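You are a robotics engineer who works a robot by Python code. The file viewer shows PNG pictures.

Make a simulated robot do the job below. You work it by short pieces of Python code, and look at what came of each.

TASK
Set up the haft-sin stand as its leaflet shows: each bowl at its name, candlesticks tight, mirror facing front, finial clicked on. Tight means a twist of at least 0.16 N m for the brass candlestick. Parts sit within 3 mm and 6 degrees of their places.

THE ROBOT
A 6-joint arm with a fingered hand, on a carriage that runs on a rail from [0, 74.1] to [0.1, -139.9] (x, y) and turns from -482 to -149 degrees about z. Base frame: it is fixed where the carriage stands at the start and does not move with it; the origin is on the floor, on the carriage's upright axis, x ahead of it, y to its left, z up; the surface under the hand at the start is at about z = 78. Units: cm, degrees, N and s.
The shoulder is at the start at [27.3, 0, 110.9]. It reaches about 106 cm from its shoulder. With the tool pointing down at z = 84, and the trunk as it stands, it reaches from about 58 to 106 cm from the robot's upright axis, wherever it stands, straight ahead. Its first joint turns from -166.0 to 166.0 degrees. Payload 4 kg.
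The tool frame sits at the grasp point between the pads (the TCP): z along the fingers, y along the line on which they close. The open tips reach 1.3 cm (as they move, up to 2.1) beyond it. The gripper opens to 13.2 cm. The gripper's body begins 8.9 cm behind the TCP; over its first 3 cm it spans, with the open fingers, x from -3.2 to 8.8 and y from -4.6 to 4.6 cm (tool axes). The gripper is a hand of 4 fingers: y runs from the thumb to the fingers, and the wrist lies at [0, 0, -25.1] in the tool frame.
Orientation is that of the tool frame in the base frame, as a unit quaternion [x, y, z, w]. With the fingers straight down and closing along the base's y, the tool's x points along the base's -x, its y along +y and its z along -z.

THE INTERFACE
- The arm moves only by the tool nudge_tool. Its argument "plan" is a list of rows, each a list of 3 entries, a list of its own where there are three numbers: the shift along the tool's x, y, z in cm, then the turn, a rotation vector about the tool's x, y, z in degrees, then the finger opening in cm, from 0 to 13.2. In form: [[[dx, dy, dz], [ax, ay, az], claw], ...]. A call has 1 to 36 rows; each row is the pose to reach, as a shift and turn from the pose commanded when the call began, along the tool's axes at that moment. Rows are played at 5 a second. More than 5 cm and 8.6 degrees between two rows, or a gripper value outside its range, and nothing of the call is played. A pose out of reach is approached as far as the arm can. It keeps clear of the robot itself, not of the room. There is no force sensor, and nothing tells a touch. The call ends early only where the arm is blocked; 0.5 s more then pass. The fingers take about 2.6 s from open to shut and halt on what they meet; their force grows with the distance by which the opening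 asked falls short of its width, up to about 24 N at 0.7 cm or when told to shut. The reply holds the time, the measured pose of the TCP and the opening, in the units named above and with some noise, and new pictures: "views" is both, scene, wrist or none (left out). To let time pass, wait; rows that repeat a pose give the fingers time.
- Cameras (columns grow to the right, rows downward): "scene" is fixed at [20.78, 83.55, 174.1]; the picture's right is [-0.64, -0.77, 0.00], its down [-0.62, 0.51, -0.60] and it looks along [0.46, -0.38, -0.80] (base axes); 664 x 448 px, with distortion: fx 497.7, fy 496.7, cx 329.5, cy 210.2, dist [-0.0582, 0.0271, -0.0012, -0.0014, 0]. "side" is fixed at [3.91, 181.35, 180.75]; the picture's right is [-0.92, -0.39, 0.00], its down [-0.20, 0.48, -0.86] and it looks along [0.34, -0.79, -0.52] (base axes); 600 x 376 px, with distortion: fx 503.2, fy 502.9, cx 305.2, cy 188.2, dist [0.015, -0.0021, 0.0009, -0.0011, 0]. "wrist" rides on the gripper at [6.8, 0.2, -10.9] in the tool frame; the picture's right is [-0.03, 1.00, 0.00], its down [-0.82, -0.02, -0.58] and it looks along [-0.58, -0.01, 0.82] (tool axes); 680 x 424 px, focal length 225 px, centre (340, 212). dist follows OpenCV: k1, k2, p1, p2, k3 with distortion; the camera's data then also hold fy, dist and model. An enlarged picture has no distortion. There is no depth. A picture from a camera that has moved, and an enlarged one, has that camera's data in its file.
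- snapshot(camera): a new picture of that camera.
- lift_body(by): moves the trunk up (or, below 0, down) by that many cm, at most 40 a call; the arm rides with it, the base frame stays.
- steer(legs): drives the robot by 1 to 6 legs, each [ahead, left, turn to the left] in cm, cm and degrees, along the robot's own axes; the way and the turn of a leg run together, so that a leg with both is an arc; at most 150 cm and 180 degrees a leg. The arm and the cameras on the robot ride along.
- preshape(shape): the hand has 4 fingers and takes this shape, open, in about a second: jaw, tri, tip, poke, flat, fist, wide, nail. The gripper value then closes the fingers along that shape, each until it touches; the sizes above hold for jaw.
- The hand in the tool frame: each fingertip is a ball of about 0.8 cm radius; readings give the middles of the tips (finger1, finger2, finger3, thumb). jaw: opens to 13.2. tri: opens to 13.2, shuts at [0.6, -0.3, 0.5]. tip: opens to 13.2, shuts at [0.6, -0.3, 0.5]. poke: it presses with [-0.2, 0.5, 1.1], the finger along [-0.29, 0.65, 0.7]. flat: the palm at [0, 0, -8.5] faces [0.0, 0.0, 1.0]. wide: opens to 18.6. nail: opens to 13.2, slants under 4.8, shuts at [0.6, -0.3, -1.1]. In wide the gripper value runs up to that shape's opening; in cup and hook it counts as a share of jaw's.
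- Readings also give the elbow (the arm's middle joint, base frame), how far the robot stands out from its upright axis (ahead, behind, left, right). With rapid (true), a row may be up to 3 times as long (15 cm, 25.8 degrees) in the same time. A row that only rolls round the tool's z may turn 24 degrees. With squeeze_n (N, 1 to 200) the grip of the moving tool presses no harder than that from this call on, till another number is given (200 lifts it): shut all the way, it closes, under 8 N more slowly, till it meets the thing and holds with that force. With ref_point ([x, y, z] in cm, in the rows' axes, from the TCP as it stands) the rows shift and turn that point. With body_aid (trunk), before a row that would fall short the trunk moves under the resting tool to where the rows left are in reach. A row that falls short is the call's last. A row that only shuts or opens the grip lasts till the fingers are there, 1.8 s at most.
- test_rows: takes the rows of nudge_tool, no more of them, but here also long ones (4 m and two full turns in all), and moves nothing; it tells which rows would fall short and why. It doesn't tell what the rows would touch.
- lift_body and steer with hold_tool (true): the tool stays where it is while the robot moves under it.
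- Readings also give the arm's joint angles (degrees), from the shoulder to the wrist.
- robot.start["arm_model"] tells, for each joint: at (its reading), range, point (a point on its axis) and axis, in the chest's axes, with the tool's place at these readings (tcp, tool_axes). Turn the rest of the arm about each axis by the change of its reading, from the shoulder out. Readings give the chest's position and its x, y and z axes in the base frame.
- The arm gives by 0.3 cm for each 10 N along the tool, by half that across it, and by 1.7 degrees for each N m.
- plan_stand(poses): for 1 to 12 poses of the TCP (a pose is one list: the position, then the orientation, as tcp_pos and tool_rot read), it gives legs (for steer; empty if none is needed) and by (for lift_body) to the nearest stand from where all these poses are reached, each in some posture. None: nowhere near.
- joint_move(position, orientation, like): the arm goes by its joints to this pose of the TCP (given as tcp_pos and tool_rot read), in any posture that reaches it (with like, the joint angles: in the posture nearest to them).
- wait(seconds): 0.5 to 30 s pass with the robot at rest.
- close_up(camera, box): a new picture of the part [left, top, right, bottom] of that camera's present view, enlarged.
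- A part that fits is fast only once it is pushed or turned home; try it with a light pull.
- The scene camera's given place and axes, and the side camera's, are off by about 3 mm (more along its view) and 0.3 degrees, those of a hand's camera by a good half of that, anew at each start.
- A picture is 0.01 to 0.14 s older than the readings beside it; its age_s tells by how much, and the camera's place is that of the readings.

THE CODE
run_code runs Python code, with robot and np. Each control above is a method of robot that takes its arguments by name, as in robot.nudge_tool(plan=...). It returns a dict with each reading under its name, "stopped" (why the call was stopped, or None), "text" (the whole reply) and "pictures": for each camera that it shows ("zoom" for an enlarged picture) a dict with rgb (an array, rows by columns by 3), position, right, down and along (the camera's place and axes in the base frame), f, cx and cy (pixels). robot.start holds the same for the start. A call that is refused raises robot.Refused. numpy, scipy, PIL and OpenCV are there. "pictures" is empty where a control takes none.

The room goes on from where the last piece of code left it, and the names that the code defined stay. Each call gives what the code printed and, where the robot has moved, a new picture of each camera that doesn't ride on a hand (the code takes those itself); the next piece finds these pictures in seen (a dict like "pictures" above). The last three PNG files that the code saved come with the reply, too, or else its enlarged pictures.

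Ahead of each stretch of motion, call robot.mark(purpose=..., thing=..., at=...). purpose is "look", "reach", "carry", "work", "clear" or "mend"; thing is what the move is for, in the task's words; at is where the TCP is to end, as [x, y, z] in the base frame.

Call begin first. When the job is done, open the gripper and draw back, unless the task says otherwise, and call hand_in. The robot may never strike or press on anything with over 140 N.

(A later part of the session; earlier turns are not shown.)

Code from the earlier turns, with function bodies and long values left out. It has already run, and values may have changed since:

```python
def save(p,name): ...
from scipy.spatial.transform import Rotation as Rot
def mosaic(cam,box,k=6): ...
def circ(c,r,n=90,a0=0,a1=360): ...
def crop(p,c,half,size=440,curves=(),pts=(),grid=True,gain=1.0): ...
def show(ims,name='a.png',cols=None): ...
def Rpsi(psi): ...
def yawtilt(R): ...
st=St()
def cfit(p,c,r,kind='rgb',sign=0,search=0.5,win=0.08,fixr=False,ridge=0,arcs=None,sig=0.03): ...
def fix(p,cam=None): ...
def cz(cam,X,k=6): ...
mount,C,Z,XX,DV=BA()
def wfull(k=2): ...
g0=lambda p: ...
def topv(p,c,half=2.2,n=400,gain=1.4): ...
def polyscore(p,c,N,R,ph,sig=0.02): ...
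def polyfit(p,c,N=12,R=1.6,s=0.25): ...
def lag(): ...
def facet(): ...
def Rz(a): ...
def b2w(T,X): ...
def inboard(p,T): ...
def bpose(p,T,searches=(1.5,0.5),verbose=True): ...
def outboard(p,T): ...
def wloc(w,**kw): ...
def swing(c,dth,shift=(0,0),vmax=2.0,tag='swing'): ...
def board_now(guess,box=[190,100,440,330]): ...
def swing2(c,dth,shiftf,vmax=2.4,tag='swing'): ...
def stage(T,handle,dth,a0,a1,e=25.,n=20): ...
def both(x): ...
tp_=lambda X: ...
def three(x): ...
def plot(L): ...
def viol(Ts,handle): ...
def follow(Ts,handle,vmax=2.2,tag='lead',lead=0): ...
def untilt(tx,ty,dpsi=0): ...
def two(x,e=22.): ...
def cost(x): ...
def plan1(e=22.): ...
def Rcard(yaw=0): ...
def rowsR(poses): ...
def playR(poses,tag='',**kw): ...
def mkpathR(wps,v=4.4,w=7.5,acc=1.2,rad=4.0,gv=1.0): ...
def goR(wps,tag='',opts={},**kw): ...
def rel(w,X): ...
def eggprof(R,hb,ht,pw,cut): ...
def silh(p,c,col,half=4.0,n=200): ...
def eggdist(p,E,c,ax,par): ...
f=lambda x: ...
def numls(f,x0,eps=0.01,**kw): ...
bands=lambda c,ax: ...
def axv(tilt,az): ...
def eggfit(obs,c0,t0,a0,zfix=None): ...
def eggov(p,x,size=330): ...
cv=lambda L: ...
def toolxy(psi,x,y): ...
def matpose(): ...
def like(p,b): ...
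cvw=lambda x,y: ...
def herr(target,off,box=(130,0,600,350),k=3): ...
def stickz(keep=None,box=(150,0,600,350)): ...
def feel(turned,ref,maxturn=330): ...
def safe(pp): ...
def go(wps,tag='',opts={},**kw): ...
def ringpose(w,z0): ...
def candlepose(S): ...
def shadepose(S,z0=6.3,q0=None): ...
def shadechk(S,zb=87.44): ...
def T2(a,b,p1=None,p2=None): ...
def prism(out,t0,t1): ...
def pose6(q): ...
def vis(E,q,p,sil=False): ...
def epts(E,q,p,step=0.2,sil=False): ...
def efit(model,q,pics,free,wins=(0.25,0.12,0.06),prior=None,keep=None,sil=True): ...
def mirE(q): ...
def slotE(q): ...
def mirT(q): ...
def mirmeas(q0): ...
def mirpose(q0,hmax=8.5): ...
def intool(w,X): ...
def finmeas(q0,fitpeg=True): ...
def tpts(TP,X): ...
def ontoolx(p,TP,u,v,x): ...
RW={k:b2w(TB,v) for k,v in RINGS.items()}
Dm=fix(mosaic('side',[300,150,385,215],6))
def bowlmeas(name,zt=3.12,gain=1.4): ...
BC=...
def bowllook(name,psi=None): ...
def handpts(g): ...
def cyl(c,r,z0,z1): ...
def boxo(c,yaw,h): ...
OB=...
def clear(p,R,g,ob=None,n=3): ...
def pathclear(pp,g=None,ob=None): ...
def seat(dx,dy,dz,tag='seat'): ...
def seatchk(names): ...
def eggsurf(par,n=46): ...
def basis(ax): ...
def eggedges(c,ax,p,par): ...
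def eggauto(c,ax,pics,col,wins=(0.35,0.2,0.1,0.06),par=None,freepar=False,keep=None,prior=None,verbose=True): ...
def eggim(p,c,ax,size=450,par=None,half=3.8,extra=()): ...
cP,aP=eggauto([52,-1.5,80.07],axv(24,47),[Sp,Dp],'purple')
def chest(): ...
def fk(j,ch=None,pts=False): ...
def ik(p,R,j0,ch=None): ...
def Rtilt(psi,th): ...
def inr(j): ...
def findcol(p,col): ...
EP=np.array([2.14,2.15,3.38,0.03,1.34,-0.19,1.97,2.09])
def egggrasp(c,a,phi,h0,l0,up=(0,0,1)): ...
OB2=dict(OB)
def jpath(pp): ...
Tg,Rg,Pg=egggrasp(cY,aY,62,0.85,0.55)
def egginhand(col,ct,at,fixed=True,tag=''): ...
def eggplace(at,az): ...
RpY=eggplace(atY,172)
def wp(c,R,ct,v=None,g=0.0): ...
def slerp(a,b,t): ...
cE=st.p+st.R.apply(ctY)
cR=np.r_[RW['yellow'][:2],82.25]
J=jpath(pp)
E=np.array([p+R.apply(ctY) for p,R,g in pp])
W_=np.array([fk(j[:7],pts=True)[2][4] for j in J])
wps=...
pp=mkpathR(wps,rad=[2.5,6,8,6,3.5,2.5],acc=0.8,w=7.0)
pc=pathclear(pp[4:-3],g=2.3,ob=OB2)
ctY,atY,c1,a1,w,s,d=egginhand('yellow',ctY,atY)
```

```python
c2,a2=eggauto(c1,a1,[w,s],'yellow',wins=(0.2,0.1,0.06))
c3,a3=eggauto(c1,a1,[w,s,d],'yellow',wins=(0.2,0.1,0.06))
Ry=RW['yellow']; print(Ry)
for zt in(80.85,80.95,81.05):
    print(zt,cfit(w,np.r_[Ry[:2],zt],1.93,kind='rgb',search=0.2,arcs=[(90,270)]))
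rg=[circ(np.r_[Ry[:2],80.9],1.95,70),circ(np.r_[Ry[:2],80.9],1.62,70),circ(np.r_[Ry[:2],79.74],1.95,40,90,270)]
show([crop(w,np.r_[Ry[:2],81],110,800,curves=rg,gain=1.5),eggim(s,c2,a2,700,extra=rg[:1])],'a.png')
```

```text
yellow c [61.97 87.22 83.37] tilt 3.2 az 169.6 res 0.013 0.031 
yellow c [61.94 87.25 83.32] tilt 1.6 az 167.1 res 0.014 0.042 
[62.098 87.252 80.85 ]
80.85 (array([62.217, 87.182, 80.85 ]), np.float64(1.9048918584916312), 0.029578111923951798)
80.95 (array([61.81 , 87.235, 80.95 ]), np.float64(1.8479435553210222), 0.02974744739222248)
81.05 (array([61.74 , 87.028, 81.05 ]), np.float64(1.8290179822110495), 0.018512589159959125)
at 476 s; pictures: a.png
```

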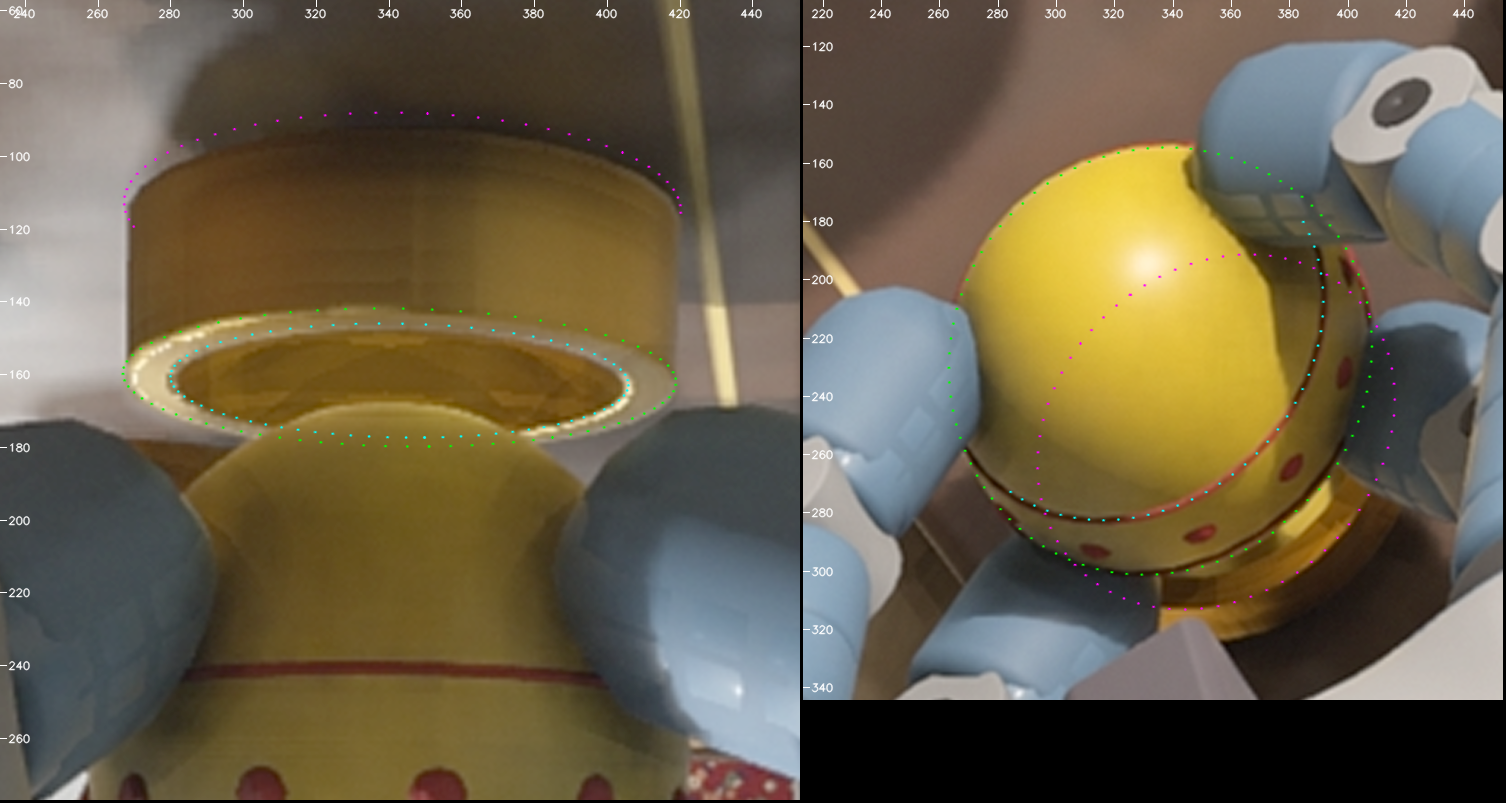

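```python
Rn=Rot.from_rotvec([0.2,1.0,0],degrees=True)*st.R
cE=st.p+st.R.apply(ctY)+[0.09,0.01,0]
playR([wp(cE-[0,0,dz],Rn,ctY) for dz in(0.25,0.55,0.8,0.98,1.08)],'seat egg'); print(st.last['fingertips'])
ctY,atY,c1,a1,w,s,d=egginhand('yellow',ctY,atY)
c2,a2=eggauto(c1,a1,[w,s,d],'yellow',wins=(0.2,0.1,0.06))
```

```text
seat egg t 477.6 tcp [61.13, 87.38, 83.3] err [0.023 0.057 0.042] rot err [ 0.17 -0.04  0.1 ] gap 2.24 [-11.9, 58.9, 0.0, 97.2, -90.5, 54.0, 59.0] 
[[1.83, 1.94, 0.44], [-1.74, 2.12, 0.5], [-1.76, -2.01, 0.48], [1.91, -1.74, 0.48]]
yellow c [62.29 87.16 82.2 ] tilt 0.9 az 162.6 res 0.007 0.033 
in tool [0.21 0.03 1.62] [-0.837 -0.031 -0.547] phi 56.8 side -1.8
yellow c [62.08 87.27 82.2 ] tilt 1.0 az 166.3 res 0.014 0.050
at 478 s; pictures: scene, side, a.png
```

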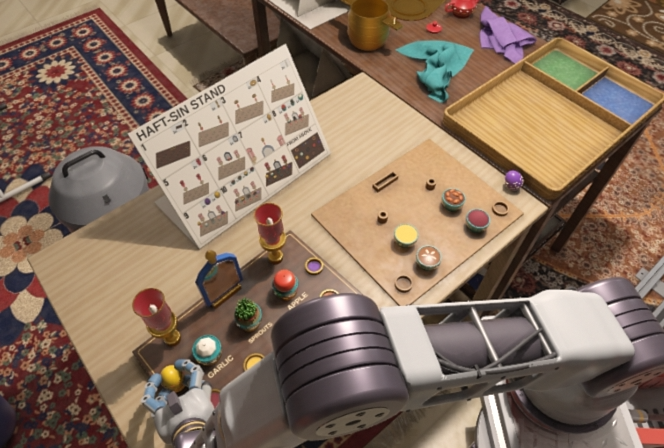

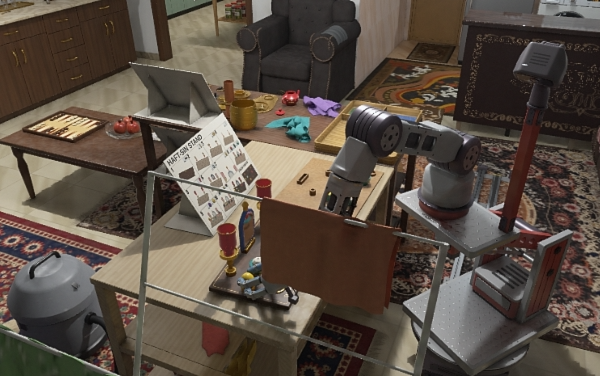

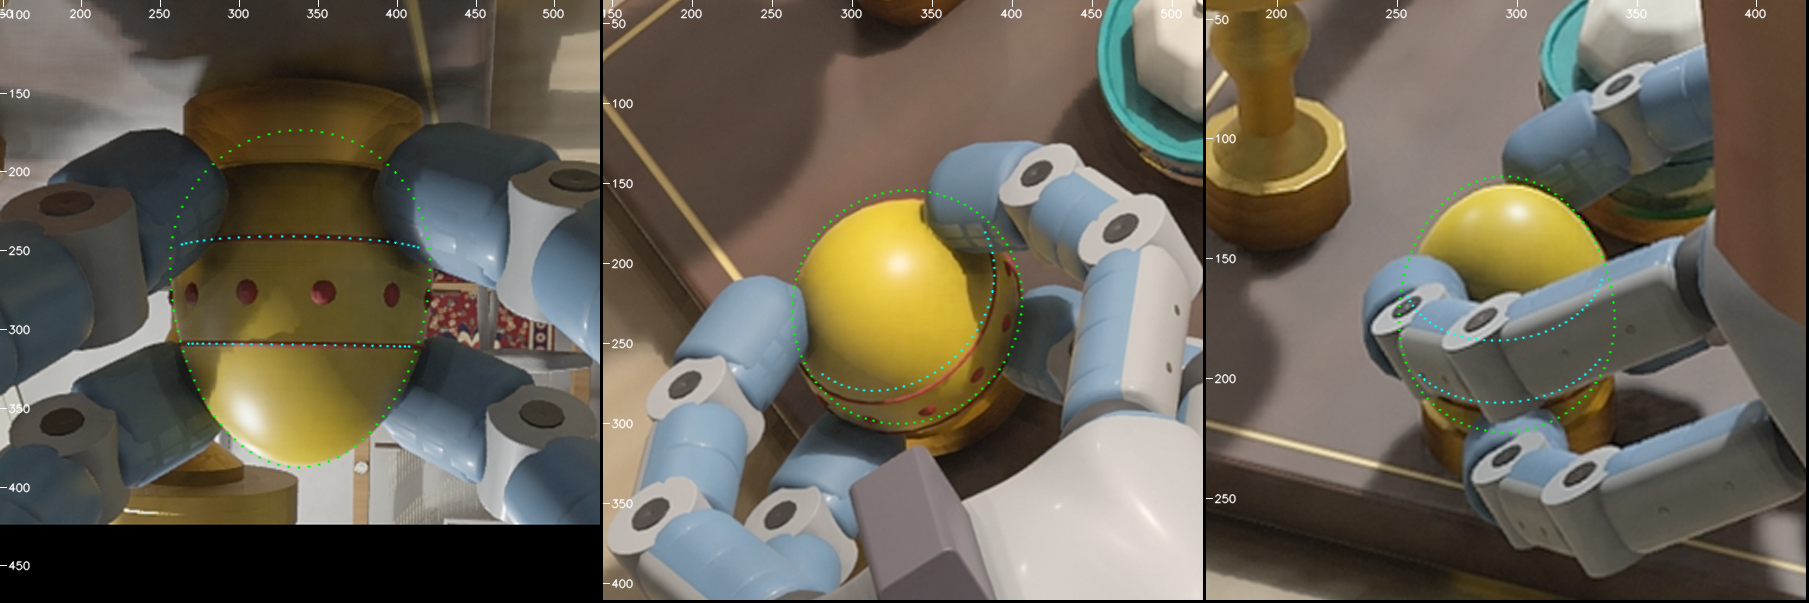

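```python
wA=w
playR([(st.p-[0,0,0.12],st.R,0.0),(st.p-[0,0,0.22],st.R,0.0)],'seat egg'); print(st.last['fingertips'])
_=egginhand('yellow',ctY,atY); c1,a1,w,s,d=_[2:]
c2,a2=eggauto(c1,a1,[w,s,d],'yellow',wins=(0.2,0.1,0.06))
show([crop(wA,(340,230),130,700,gain=1.8),crop(w,(340,230),130,700,gain=1.8)],'b.png')
```

```text
seat egg t 478.5 tcp [61.24, 87.37, 83.13] err [0.133 0.047 0.092] rot err [ 0.22 -0.14  0.01] gap 2.25 [-11.9, 59.0, 0.0, 97.1, -90.6, 53.9, 59.2] 
[[1.83, 1.94, 0.44], [-1.74, 2.03, 0.4], [-1.76, -2.01, 0.48], [1.91, -1.74, 0.48]]
yellow c [62.2  87.12 82.15] tilt 1.5 az 166.5 res 0.009 0.029 
in tool [ 0.19 -0.01  1.59] [-0.83  -0.029 -0.558] phi 56.1 side -1.7
yellow c [62.07 87.25 82.16] tilt 2.0 az 167.4 res 0.012 0.047
at 479 s; pictures: scene, side, a.png, b.png
```

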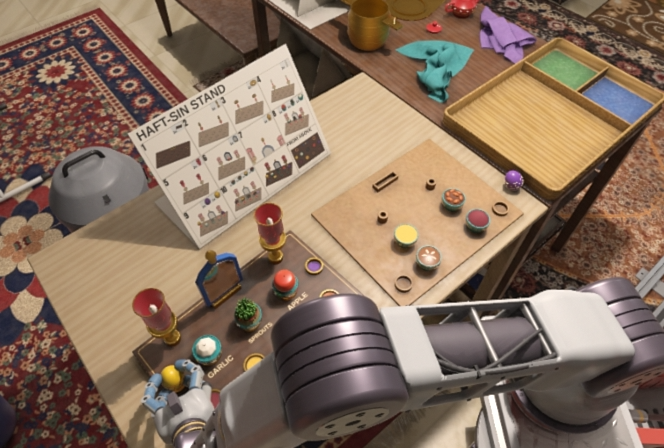

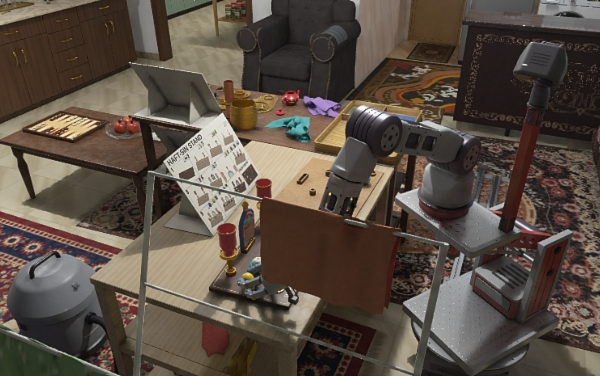

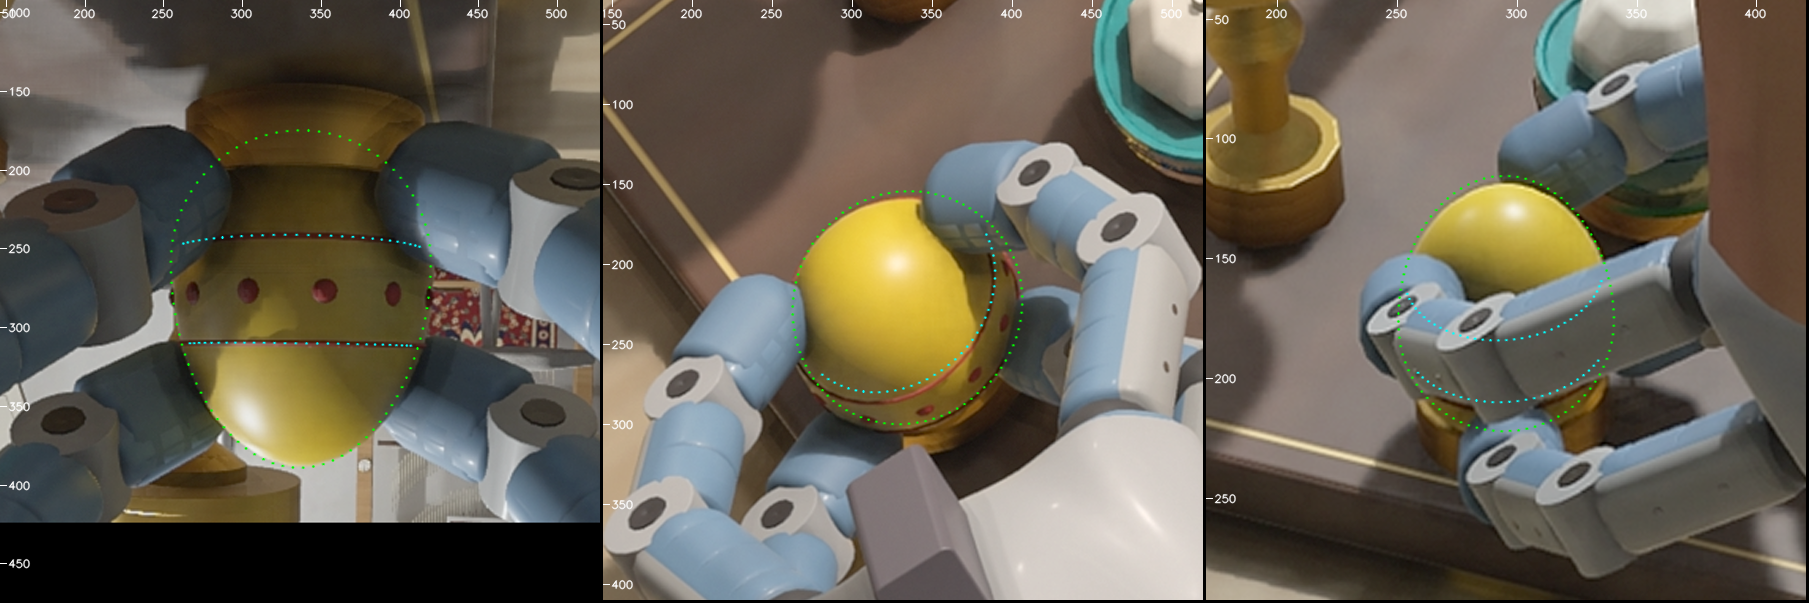

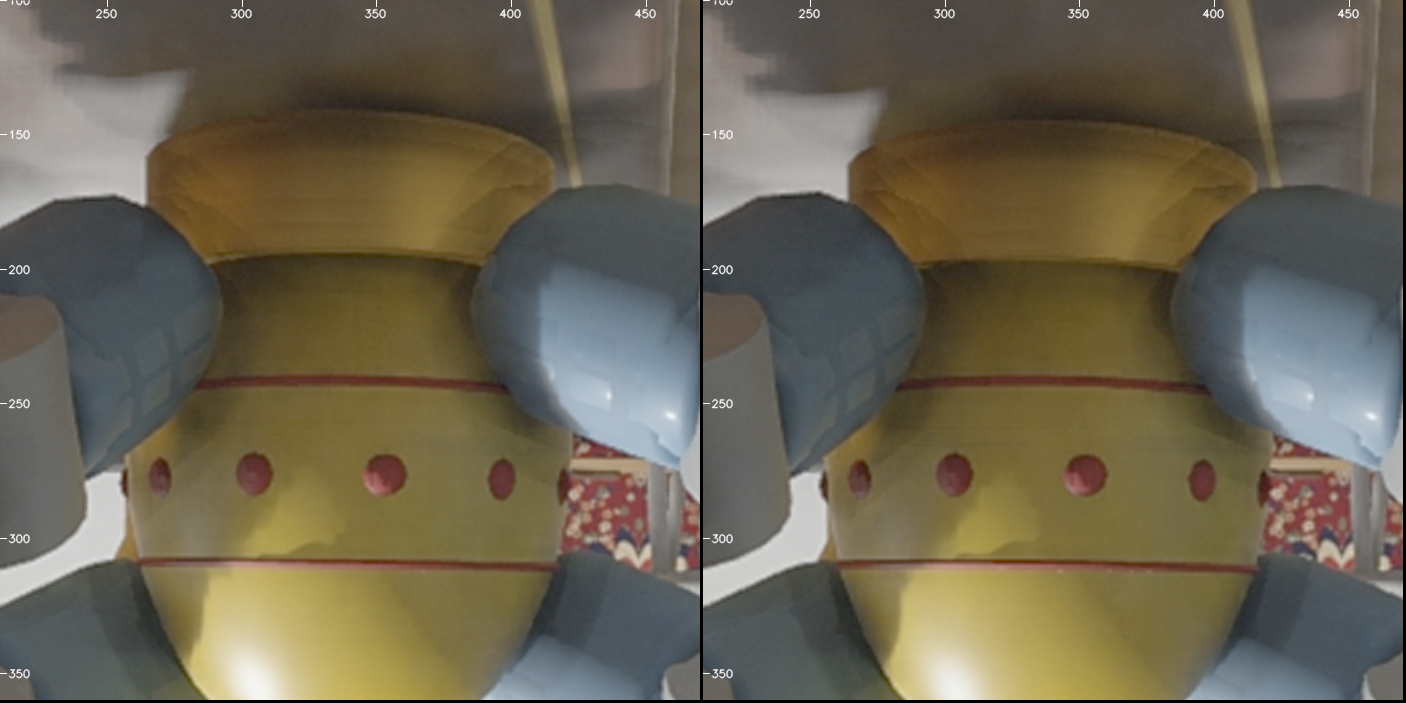

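```python
robot.mark(purpose='clear',thing='yellow egg',at=[56,87,90])
playR([(st.p,st.R,4.8)],'open'); print(st.last['fingertips'])
_=egginhand('yellow',ctY,atY); c1,a1,w,s,d=_[2:]
c2,a2=eggauto(c1,a1,[w,s,d],'yellow',wins=(0.2,0.1,0.06))
Sp=cz('scene',[52,-1.5,80.5]); Dp=cz('side',[52,-1.5,80.5])
cP,aP=eggauto(cP,aP,[Sp,Dp],'purple',wins=(0.2,0.12,0.06))
S22=fix(mosaic('scene',[470,110,580,230],6))
show([eggim(Sp,cP,aP),eggim(Dp,cP,aP),crop(S22,[52,0,80],280,700)],'b.png')
```

```text
open t 480.0 tcp [61.15, 87.43, 83.01] err [ 0.043  0.107 -0.028] rot err [ 0.16 -0.19  0.1 ] gap 4.82 [-11.8, 59.2, 0.0, 97.0, -90.6, 53.9, 59.1] 
[[1.83, 3.2, 0.45], [-1.84, 3.18, 0.48], [-1.74, -3.27, 0.59], [1.76, -3.18, 0.44]]
yellow c [62.31 87.12 82.14] tilt 1.5 az -167.0 res 0.007 0.025 
in tool [0.08 0.01 1.43] [-0.83  -0.043 -0.556] phi 56.2 side -2.4
yellow c [62.08 87.22 82.15] tilt 1.8 az -177.3 res 0.014 0.039 
purple c [51.9  -1.63 80.08] tilt 28.2 az 32.4 res 0.020 0.041
at 480 s; pictures: scene, side, a.png, b.png
```

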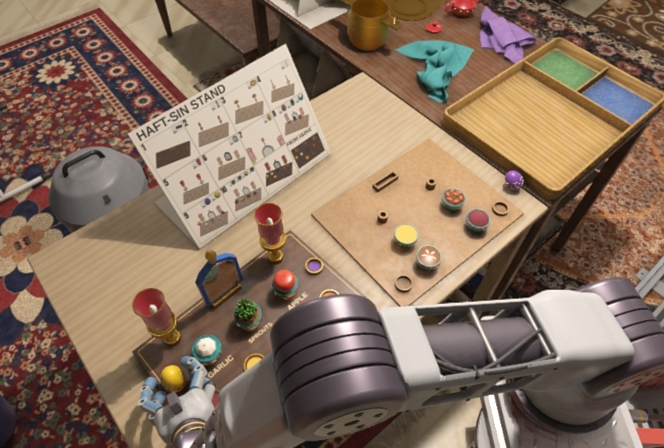

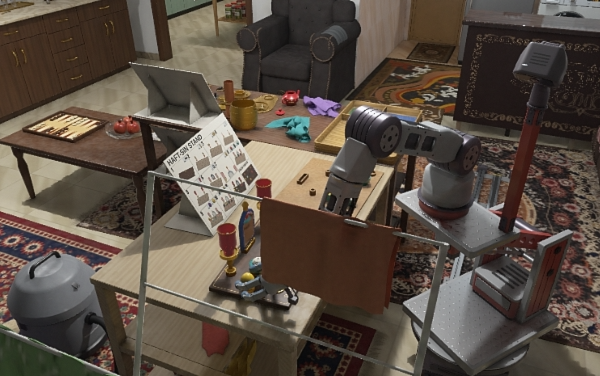

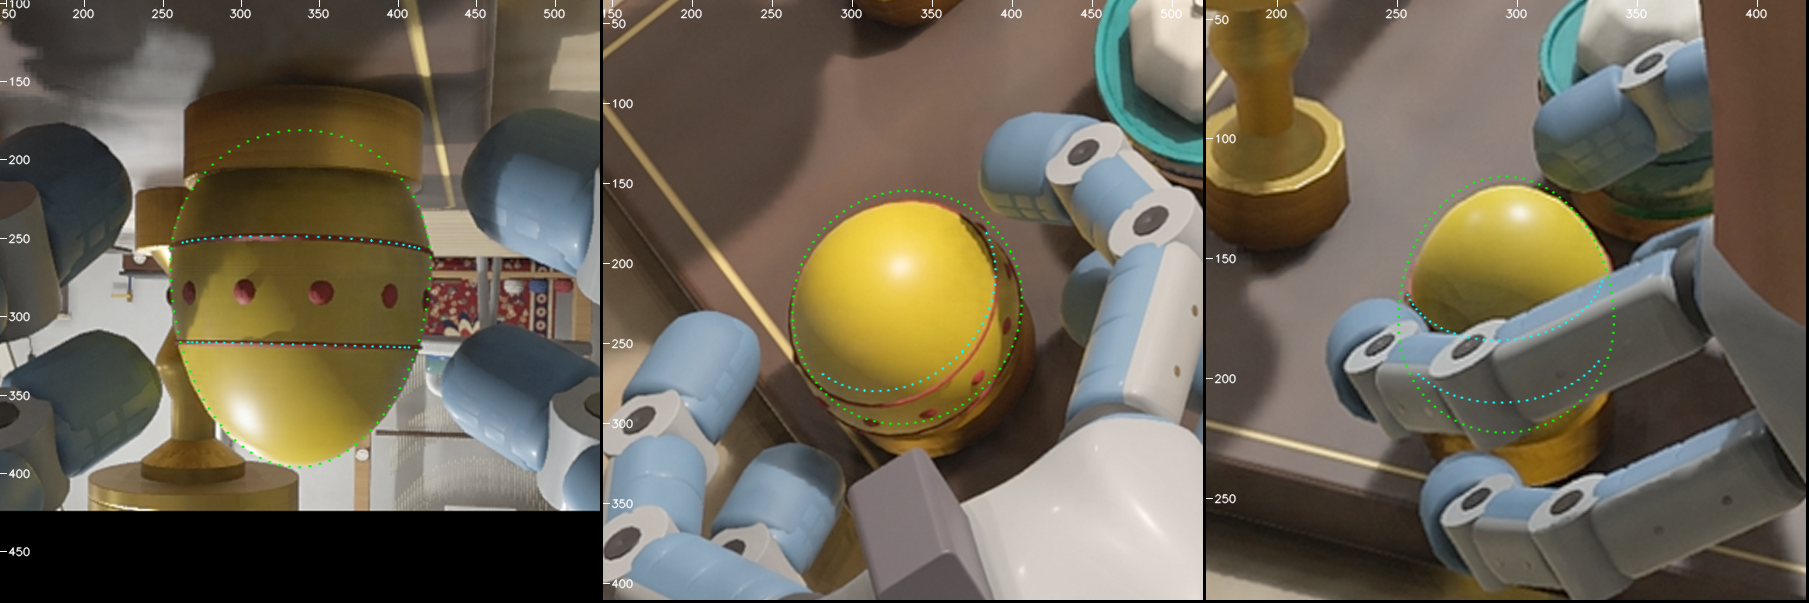

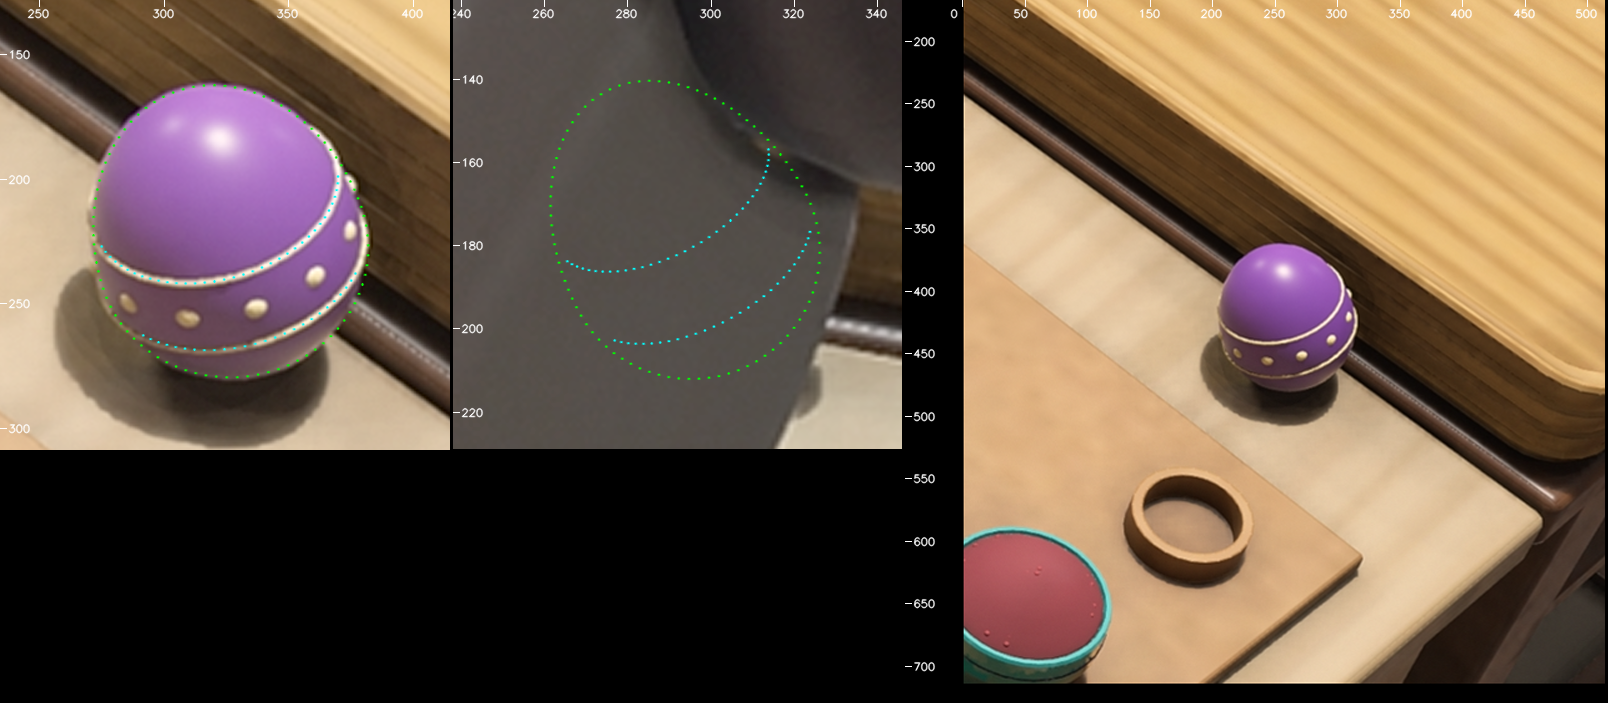

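```python
EP[0]=2.11; EP[6:]=[1.95,2.06]
ln=lambda y,z:np.c_[np.linspace(44,62,60),np.full(60,y),np.full(60,z)]
cv=[ln(-5,82.5),ln(-5,78),ln(-3,77.96)]
show([crop(S22,[52,-3,80],240,650,curves=cv,gain=1.4),crop(Dm,[52,-3,80],(130,90),650,curves=cv,gain=1.4),crop(C['W0'],[52,-3,80],260,650,curves=cv,gain=1.4)],'a.png')
cP,aP=eggauto(cP,aP,[Sp,Dm],'purple',wins=(0.2,0.12,0.06))
```

```text
purple c [51.87 -1.63 80.08] tilt 28.4 az 32.2 res 0.015 0.032
at 480 s; pictures: a.png
```

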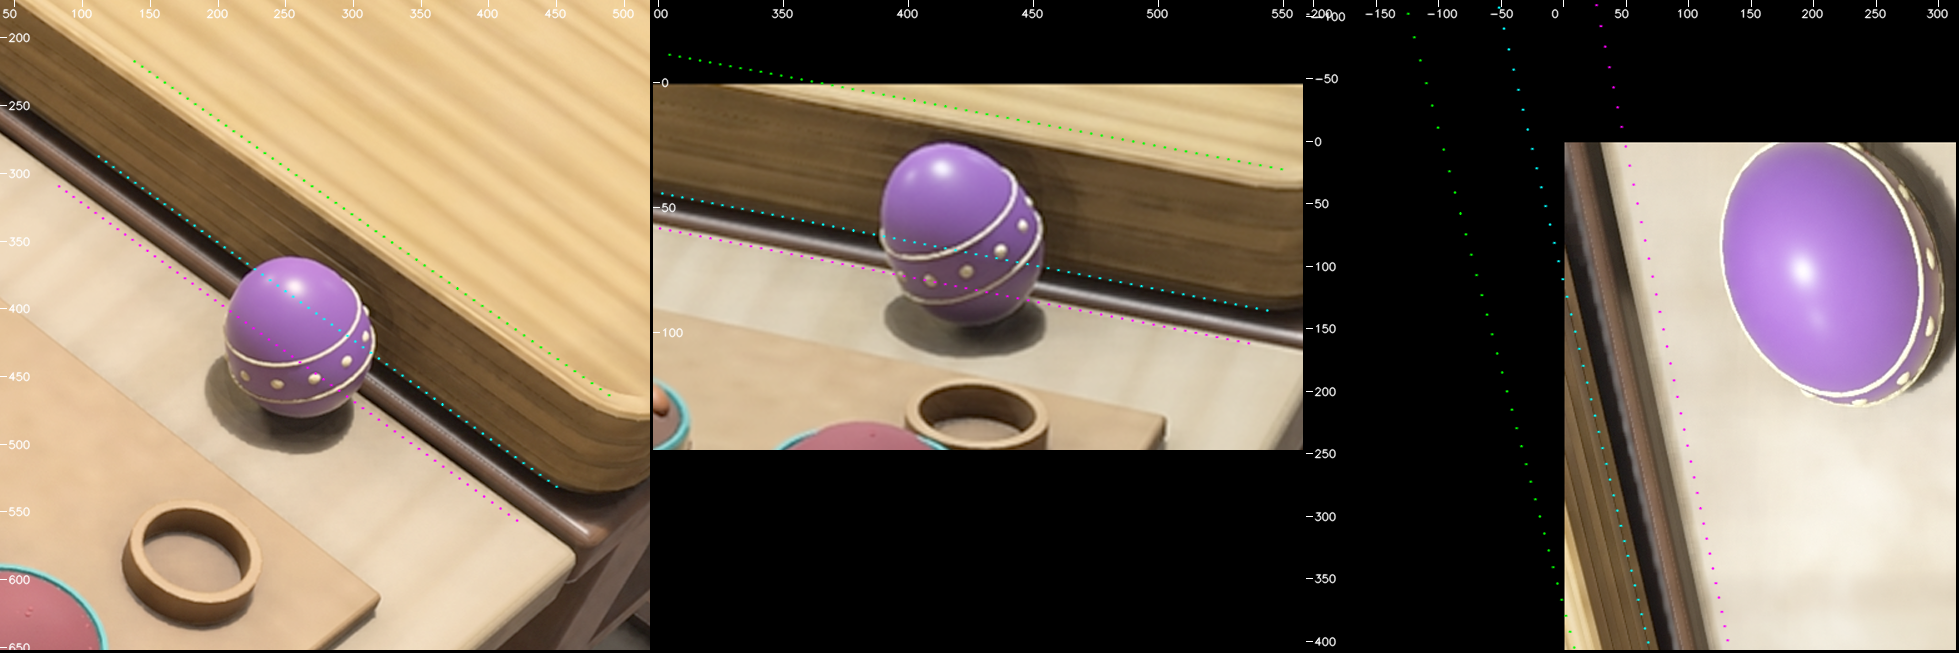

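```python
OB['eggY']=cyl(RW['yellow'],2.15,80,85.6)
def leanR(P,psi):
    z=-np.array(P); x=Rpsi(psi).apply([1,0,0]); x=x-z*(x@z); x/=np.linalg.norm(x); return Rot.from_matrix(np.c_[x,np.cross(z,x),z])
PP=axv(16,33); RgP=leanR(PP,-90); TgP=cP+0.15*PP+0.5*PP
OB2['wall']=boxo(np.array([58,-6,80]),0,np.array([15,1.05,2.2])); OB2['ringW']=cyl([49.2,7],2,78,80); OB2['sumac']=cyl(BC['sumac'],2.7,78,82.2)
print('pick',clear(TgP,RgP,4.6,OB2,4))
P0=st.R.apply([0,0,-1]); p=st.p.copy()
wps=[(p+5.5*P0,st.R,4.8,1.6),([54,72,93],Rtilt(-35,28),4.8),([55,45,94],Rtilt(-65,0),4.8),(TgP+11*PP+[0,2,0],RgP,4.6),(TgP+6*PP,RgP,4.6,2.5),(TgP+2.0*PP,RgP,4.6,1.4)]
pp=mkpathR(wps,rad=[2.5,6,8,4,2],w=7.8); pc=pathclear(pp[3:],ob=dict(OB2,eggY=OB['eggY'])); print(len(pp),pc); J=jpath(pp); print(J[::4].round(1)); print(np.abs(np.diff(J[:,:7],axis=0)).max(0).round(1))
print([ (round(min(np.linalg.norm(R.apply(handpts(g)[:,:3])+p_-c2,axis=1)-handpts(g)[:,3])-2.11,2)) for p_,R,g in pp[:6]])
print(robot.test_rows(plan=rowsR(pp))['text'])
```

```text
pick [(0.43, 'table'), (0.65, 'wall'), (1.78, 'mat'), (3.94, 'ringW')]
30 [(0.95, 'wall'), (2.27, 'eggY'), (2.35, 'table'), (2.55, 'mat')]
[[-12.6  58.3   0.   97.9 -89.7  54.3  59.    0. ]
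 [-13.7  47.8   0.  106.1 -75.9  50.6  55.8   0. ]
 [ -0.1  30.8   0.  118.  -45.4  39.6  37.8   0. ]
 [ 27.4  19.7   0.  131.1 -17.6  27.6   7.7   0. ]
 [ 55.6  19.7   0.  131.3  -4.7  31.6 -17.9   0. ]
 [ 75.8  26.3   0.  122.4 -14.4  37.2 -20.6   0. ]
 [ 90.   37.3   0.  106.  -21.5  44.3 -21.4   0. ]
 [ 93.6  45.    0.  104.8 -25.5  37.8 -19.8   0. ]]
[ 8.1  4.4  0.   4.8  9.3  3.9 11.3]
[np.float64(0.93), np.float64(1.81), np.float64(3.04), np.float64(3.95), np.float64(4.57), np.float64(6.33)]
every row is in reach
fingertips at the last pose, as now bent (base frame): [[55.6, 0.5, 81.1], [55.7, -3.0, 81.7], [49.5, -3.0, 83.1], [49.4, 0.5, 82.6]]
at 480 s; pictures: scene, side
```

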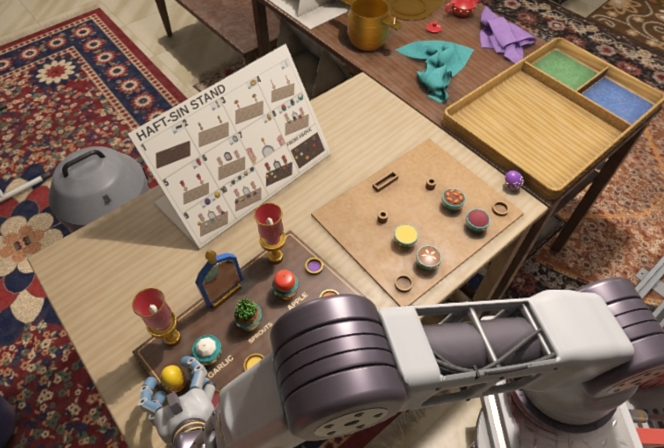

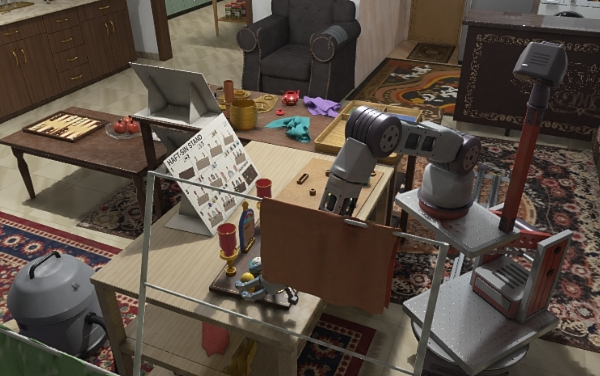

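```python
robot.mark(purpose='reach',thing='purple egg',at=TgP.tolist())
playR(pp,'to purple egg')
ctP,atP,c1,a1,w,s,d=egginhand('purple',RgP.inv().apply(cP-st.p),RgP.inv().apply(aP))
print('plan',RgP.inv().apply(cP-st.p).round(2),RgP.inv().apply(aP).round(3))
cy=np.r_[RW['yellow'][:2],82.15]; sy=cz('scene',cy); dy=cz('side',cy)
cy,ay=eggauto(cy,[0,0,1],[sy,dy],'yellow',wins=(0.2,0.1,0.06))
show([eggim(sy,cy,ay),eggim(dy,cy,ay)]+seatchk(['garlic']),'b.png')
```

```text
to purple egg t 486.7 tcp [52.56, -1.24, 82.65] err [ 0.079 -0.013  0.02 ] rot err [-0.17  0.01  0.14] gap 4.6 [93.6, 45.8, 0.0, 104.9, -26.4, 36.9, -19.0] 
purple c [51.85 -1.64 80.48] tilt 29.2 az 36.7 res 0.008 0.017 
in tool [0.01 0.06 2.35] [ 0.142  0.177 -0.974] phi -8.3 side 10.2
plan [0.   0.   2.65] [ 0.108  0.186 -0.977]
yellow c [62.15 87.22 81.99] tilt 2.4 az -175.2 res 0.016 0.040 
garlic rim rel ring [-0.11  0.02] 2.55 0.019
at 487 s; pictures: scene, side, a.png, b.png
```

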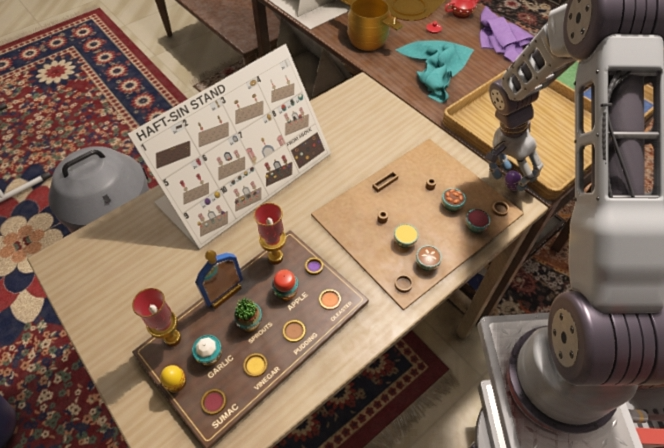

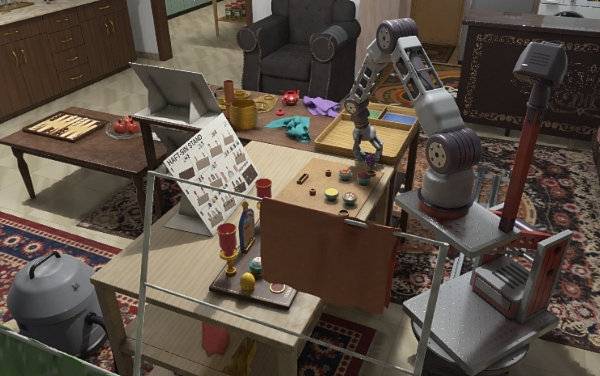

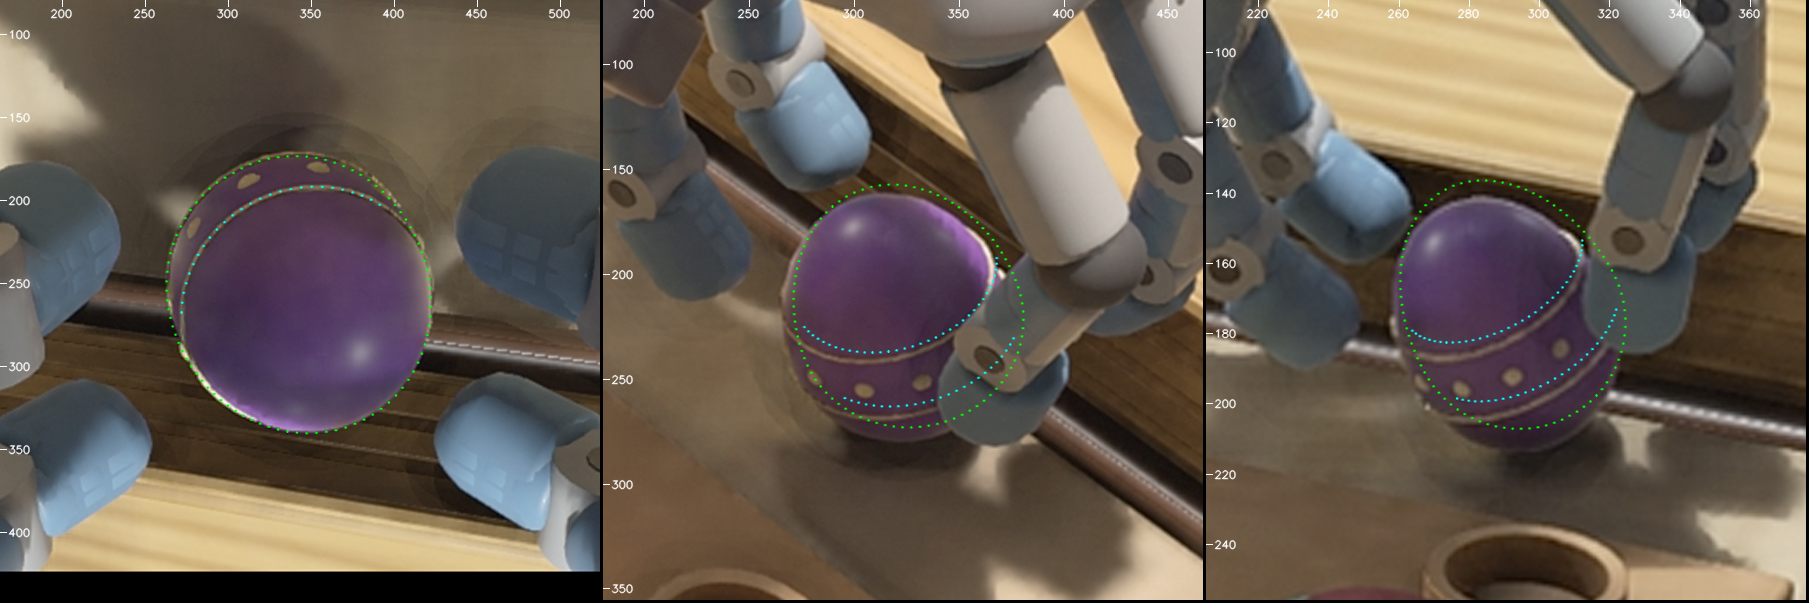

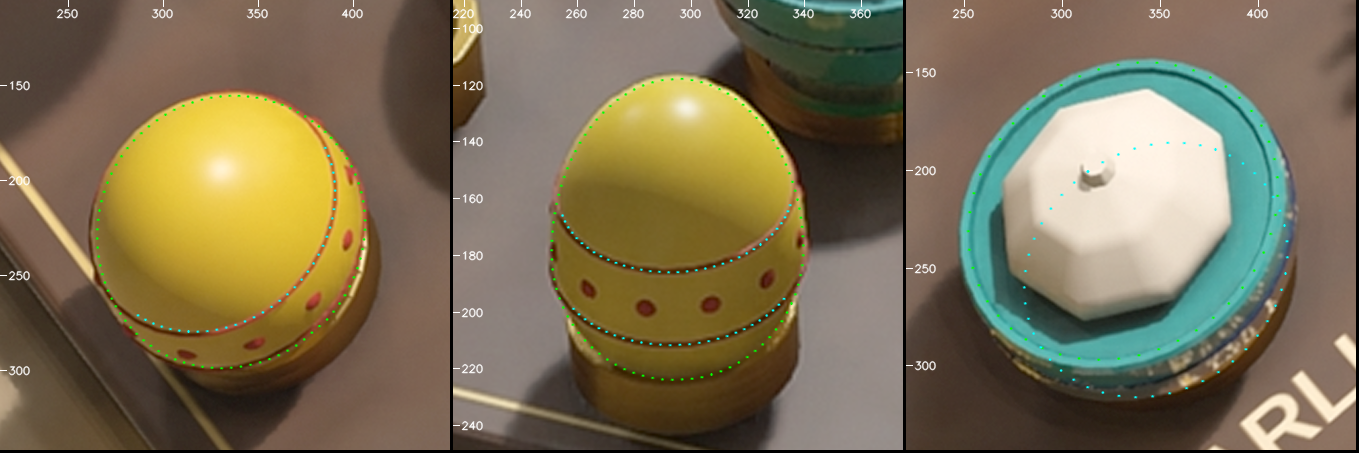

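```python
EPY=EP.copy(); EP[:]=[2.15,2.16,3.38,0.03,1.31,-0.24,1.99,2.09]
c1,a1=eggauto(c1,a1,[w],'purple',wins=(0.15,0.08),prior=(np.r_[c1[:2],80.08],np.array([1,1,0.03])))
ct=intool(w,c1); print(ct.round(2))
t=st.p+RgP.apply(ct-[0,0,0.62])
goR([(t,RgP,4.3,0.8)],'around egg')
playR([(st.p,st.R,0.0)],'grip egg',squeeze_n=6); print(st.last['fingertips'])
ctP,atP,c1,a1,w,s,d=egginhand('purple',[0,0,0.62],atP)
```

```text
purple c [51.81 -1.8  80.28] tilt 29.1 az 35.8 res 0.007 0.017 
[-0.11  0.06  2.58]
around egg t 487.9 tcp [52.24, -1.56, 80.79] err [0.152 0.07  0.04 ] rot err [-0.17  0.01  0.14] gap 4.29 [94.1, 48.0, 0.0, 104.5, -27.7, 35.2, -18.0] 
grip egg t 489.3 tcp [52.24, -1.55, 80.79] err [0.152 0.08  0.04 ] rot err [-0.17  0.01  0.14] gap 2.26 [94.1, 47.9, 0.0, 104.5, -27.7, 35.2, -18.0] 
[[1.76, 1.9, 0.52], [-1.91, 2.04, 0.51], [-1.84, -1.74, 0.44], [1.79, -1.76, 0.52]]
purple c [52.14 -1.82 80.15] tilt 32.0 az 29.0 res 0.011 0.021 
in tool [-0.16  0.06  0.62] [ 0.108  0.252 -0.962] phi -6.4 side 14.6
at 489 s; pictures: scene, side, a.png
```

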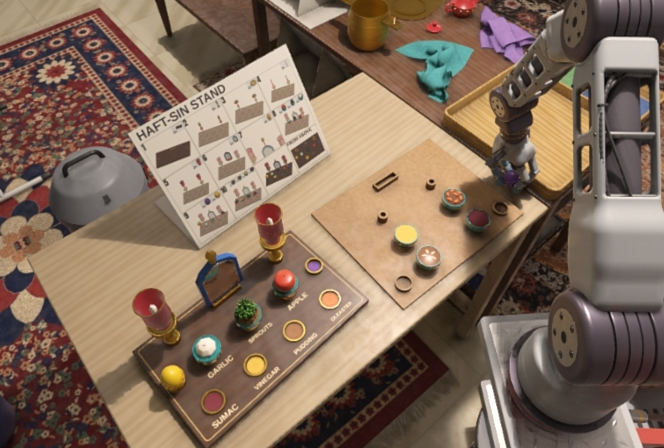

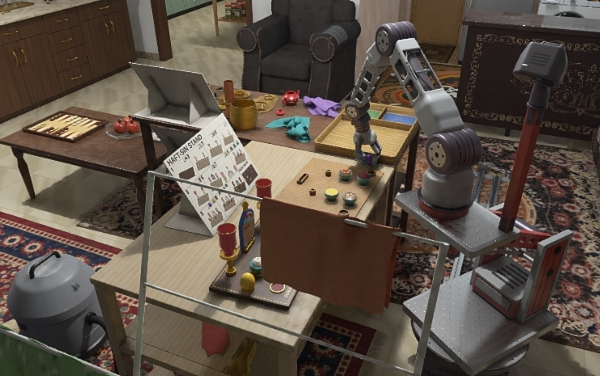

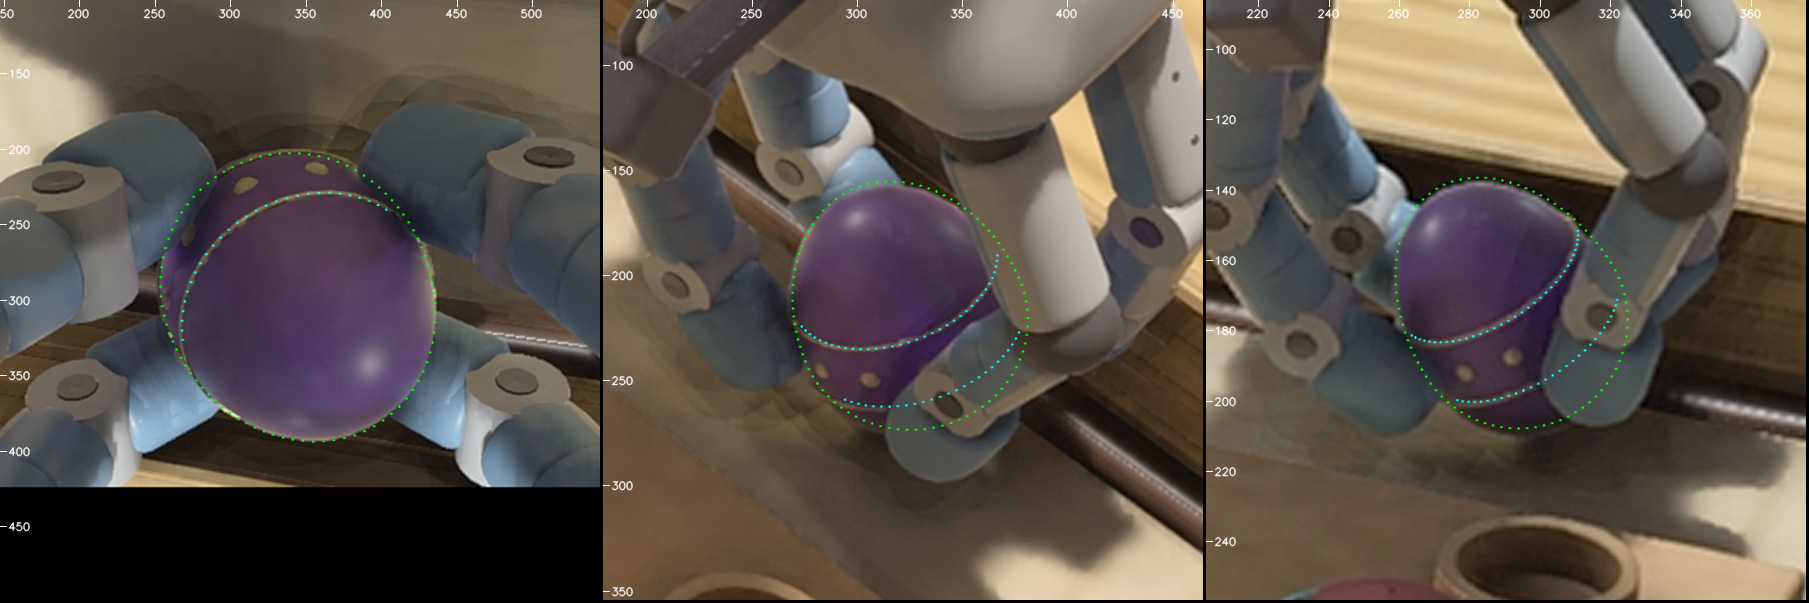

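```python
def upright(R,at):
    a=R.apply(at); v=np.cross(a,[0,0,1]); return Rot.from_rotvec(v/np.linalg.norm(v)*np.arccos(a[2]))*R
RpP=upright(RgP,atP); cRP=np.r_[RW['purple'][:2],82.15]
OB2['ringP']=cyl(RW['purple'],1.95,79,80.9); OB2['oleaster']=cyl(BC['oleaster'],2.7,78,82.6); OB2['eggY']=OB['eggY']
print(yawtilt(RpP),clear(cRP-RpP.apply(ctP),RpP,2.2,OB2,4),clear(cRP-RpP.apply(ctP),RpP,4.6,OB2,4))
cE=st.p+st.R.apply(ctP)
wps=[wp(cE+[0.3,0.6,3.5],RgP,ctP,1.0),wp(cE+[1.5,5,7.5],slerp(RgP,RpP,0.1),ctP,2.2),wp(cRP+[-0.15,-0.05,5.5],RpP,ctP,3.6),wp(cRP+[-0.15,-0.05,1.0],RpP,ctP,1.3)]
pp=mkpathR(wps,rad=[1.5,4,3],acc=0.8); pc=pathclear(pp[4:],g=2.3,ob=OB2); print(len(pp),pc); assert pc[0][0]>0.6 and len(pp)<=36
E=np.array([p+R.apply(ctP) for p,R,g in pp]); print(sorted((round(float(f(E[5:-3]).min()-2.2),1),k) for k,f in OB2.items())[:4])
assert robot.test_rows(plan=rowsR(pp))['text'].startswith('every row')
robot.mark(purpose='carry',thing='purple egg',at=(cRP-RpP.apply(ctP)).tolist())
playR(pp,'carry purple egg'); print(st.last['fingertips'])
ctP,atP,c1,a1,w,s,d=egginhand('purple',ctP,atP)
wl=like(w,wloc(wfull(2)))
c2,a2=eggauto(c1,a1,[wl],'purple',wins=(0.2,0.1,0.06),prior=(c1,np.array([1,1,1])))
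c3,a3=eggauto(c2,a2,[wl,s],'purple',wins=(0.2,0.1,0.06)); print('rel ring',(c3-cRP).round(2))
```

```text
(np.float64(-89.32303645666532), array([14.377,  6.38 ])) [(0.03, 'ringP'), (1.0, 'board'), (1.69, 'shadeR'), (2.55, 'stickR')] [(0.7, 'board'), (0.71, 'ringP'), (1.25, 'shadeR'), (1.98, 'stickR')]
24 [(0.98, 'ringP'), (1.81, 'shadeR'), (1.99, 'board'), (2.73, 'appleB')]
[(2.8, 'oleaster'), (3.2, 'ringP'), (3.3, 'vinegar'), (3.6, 'apple')]
carry purple egg t 494.6 tcp [64.79, 51.37, 83.7] err [ 0.285 -0.046 -0.046] rot err [-0.27  0.22 -0.13] gap 2.32 [39.5, 36.6, 0.0, 125.9, 52.3, 3.3, -38.6] 
[[1.76, 1.9, 0.52], [-1.82, 2.0, 0.38], [-1.84, -1.74, 0.44], [1.79, -1.76, 0.52]]
purple c [64.81 51.38 83.1 ] tilt 0.9 az -111.8 res 0.008 0.017 
in tool [-0.17  0.07  0.66] [ 0.092  0.242 -0.966] phi -5.5 side 14.0
bloc n 13 d [ 0.112 -0.053 -0.007 -0.002 -0.012  0.042] sd [0.021 0.02  0.012] rms 0.006
purple c [64.92 51.34 83.1 ] tilt 0.9 az -90.3 res 0.008 0.016 
purple c [64.9  51.35 83.11] tilt 1.5 az -35.7 res 0.008 0.020 
rel ring [ 0.02 -0.03  0.96]
at 495 s; pictures: scene, side, a.png
```

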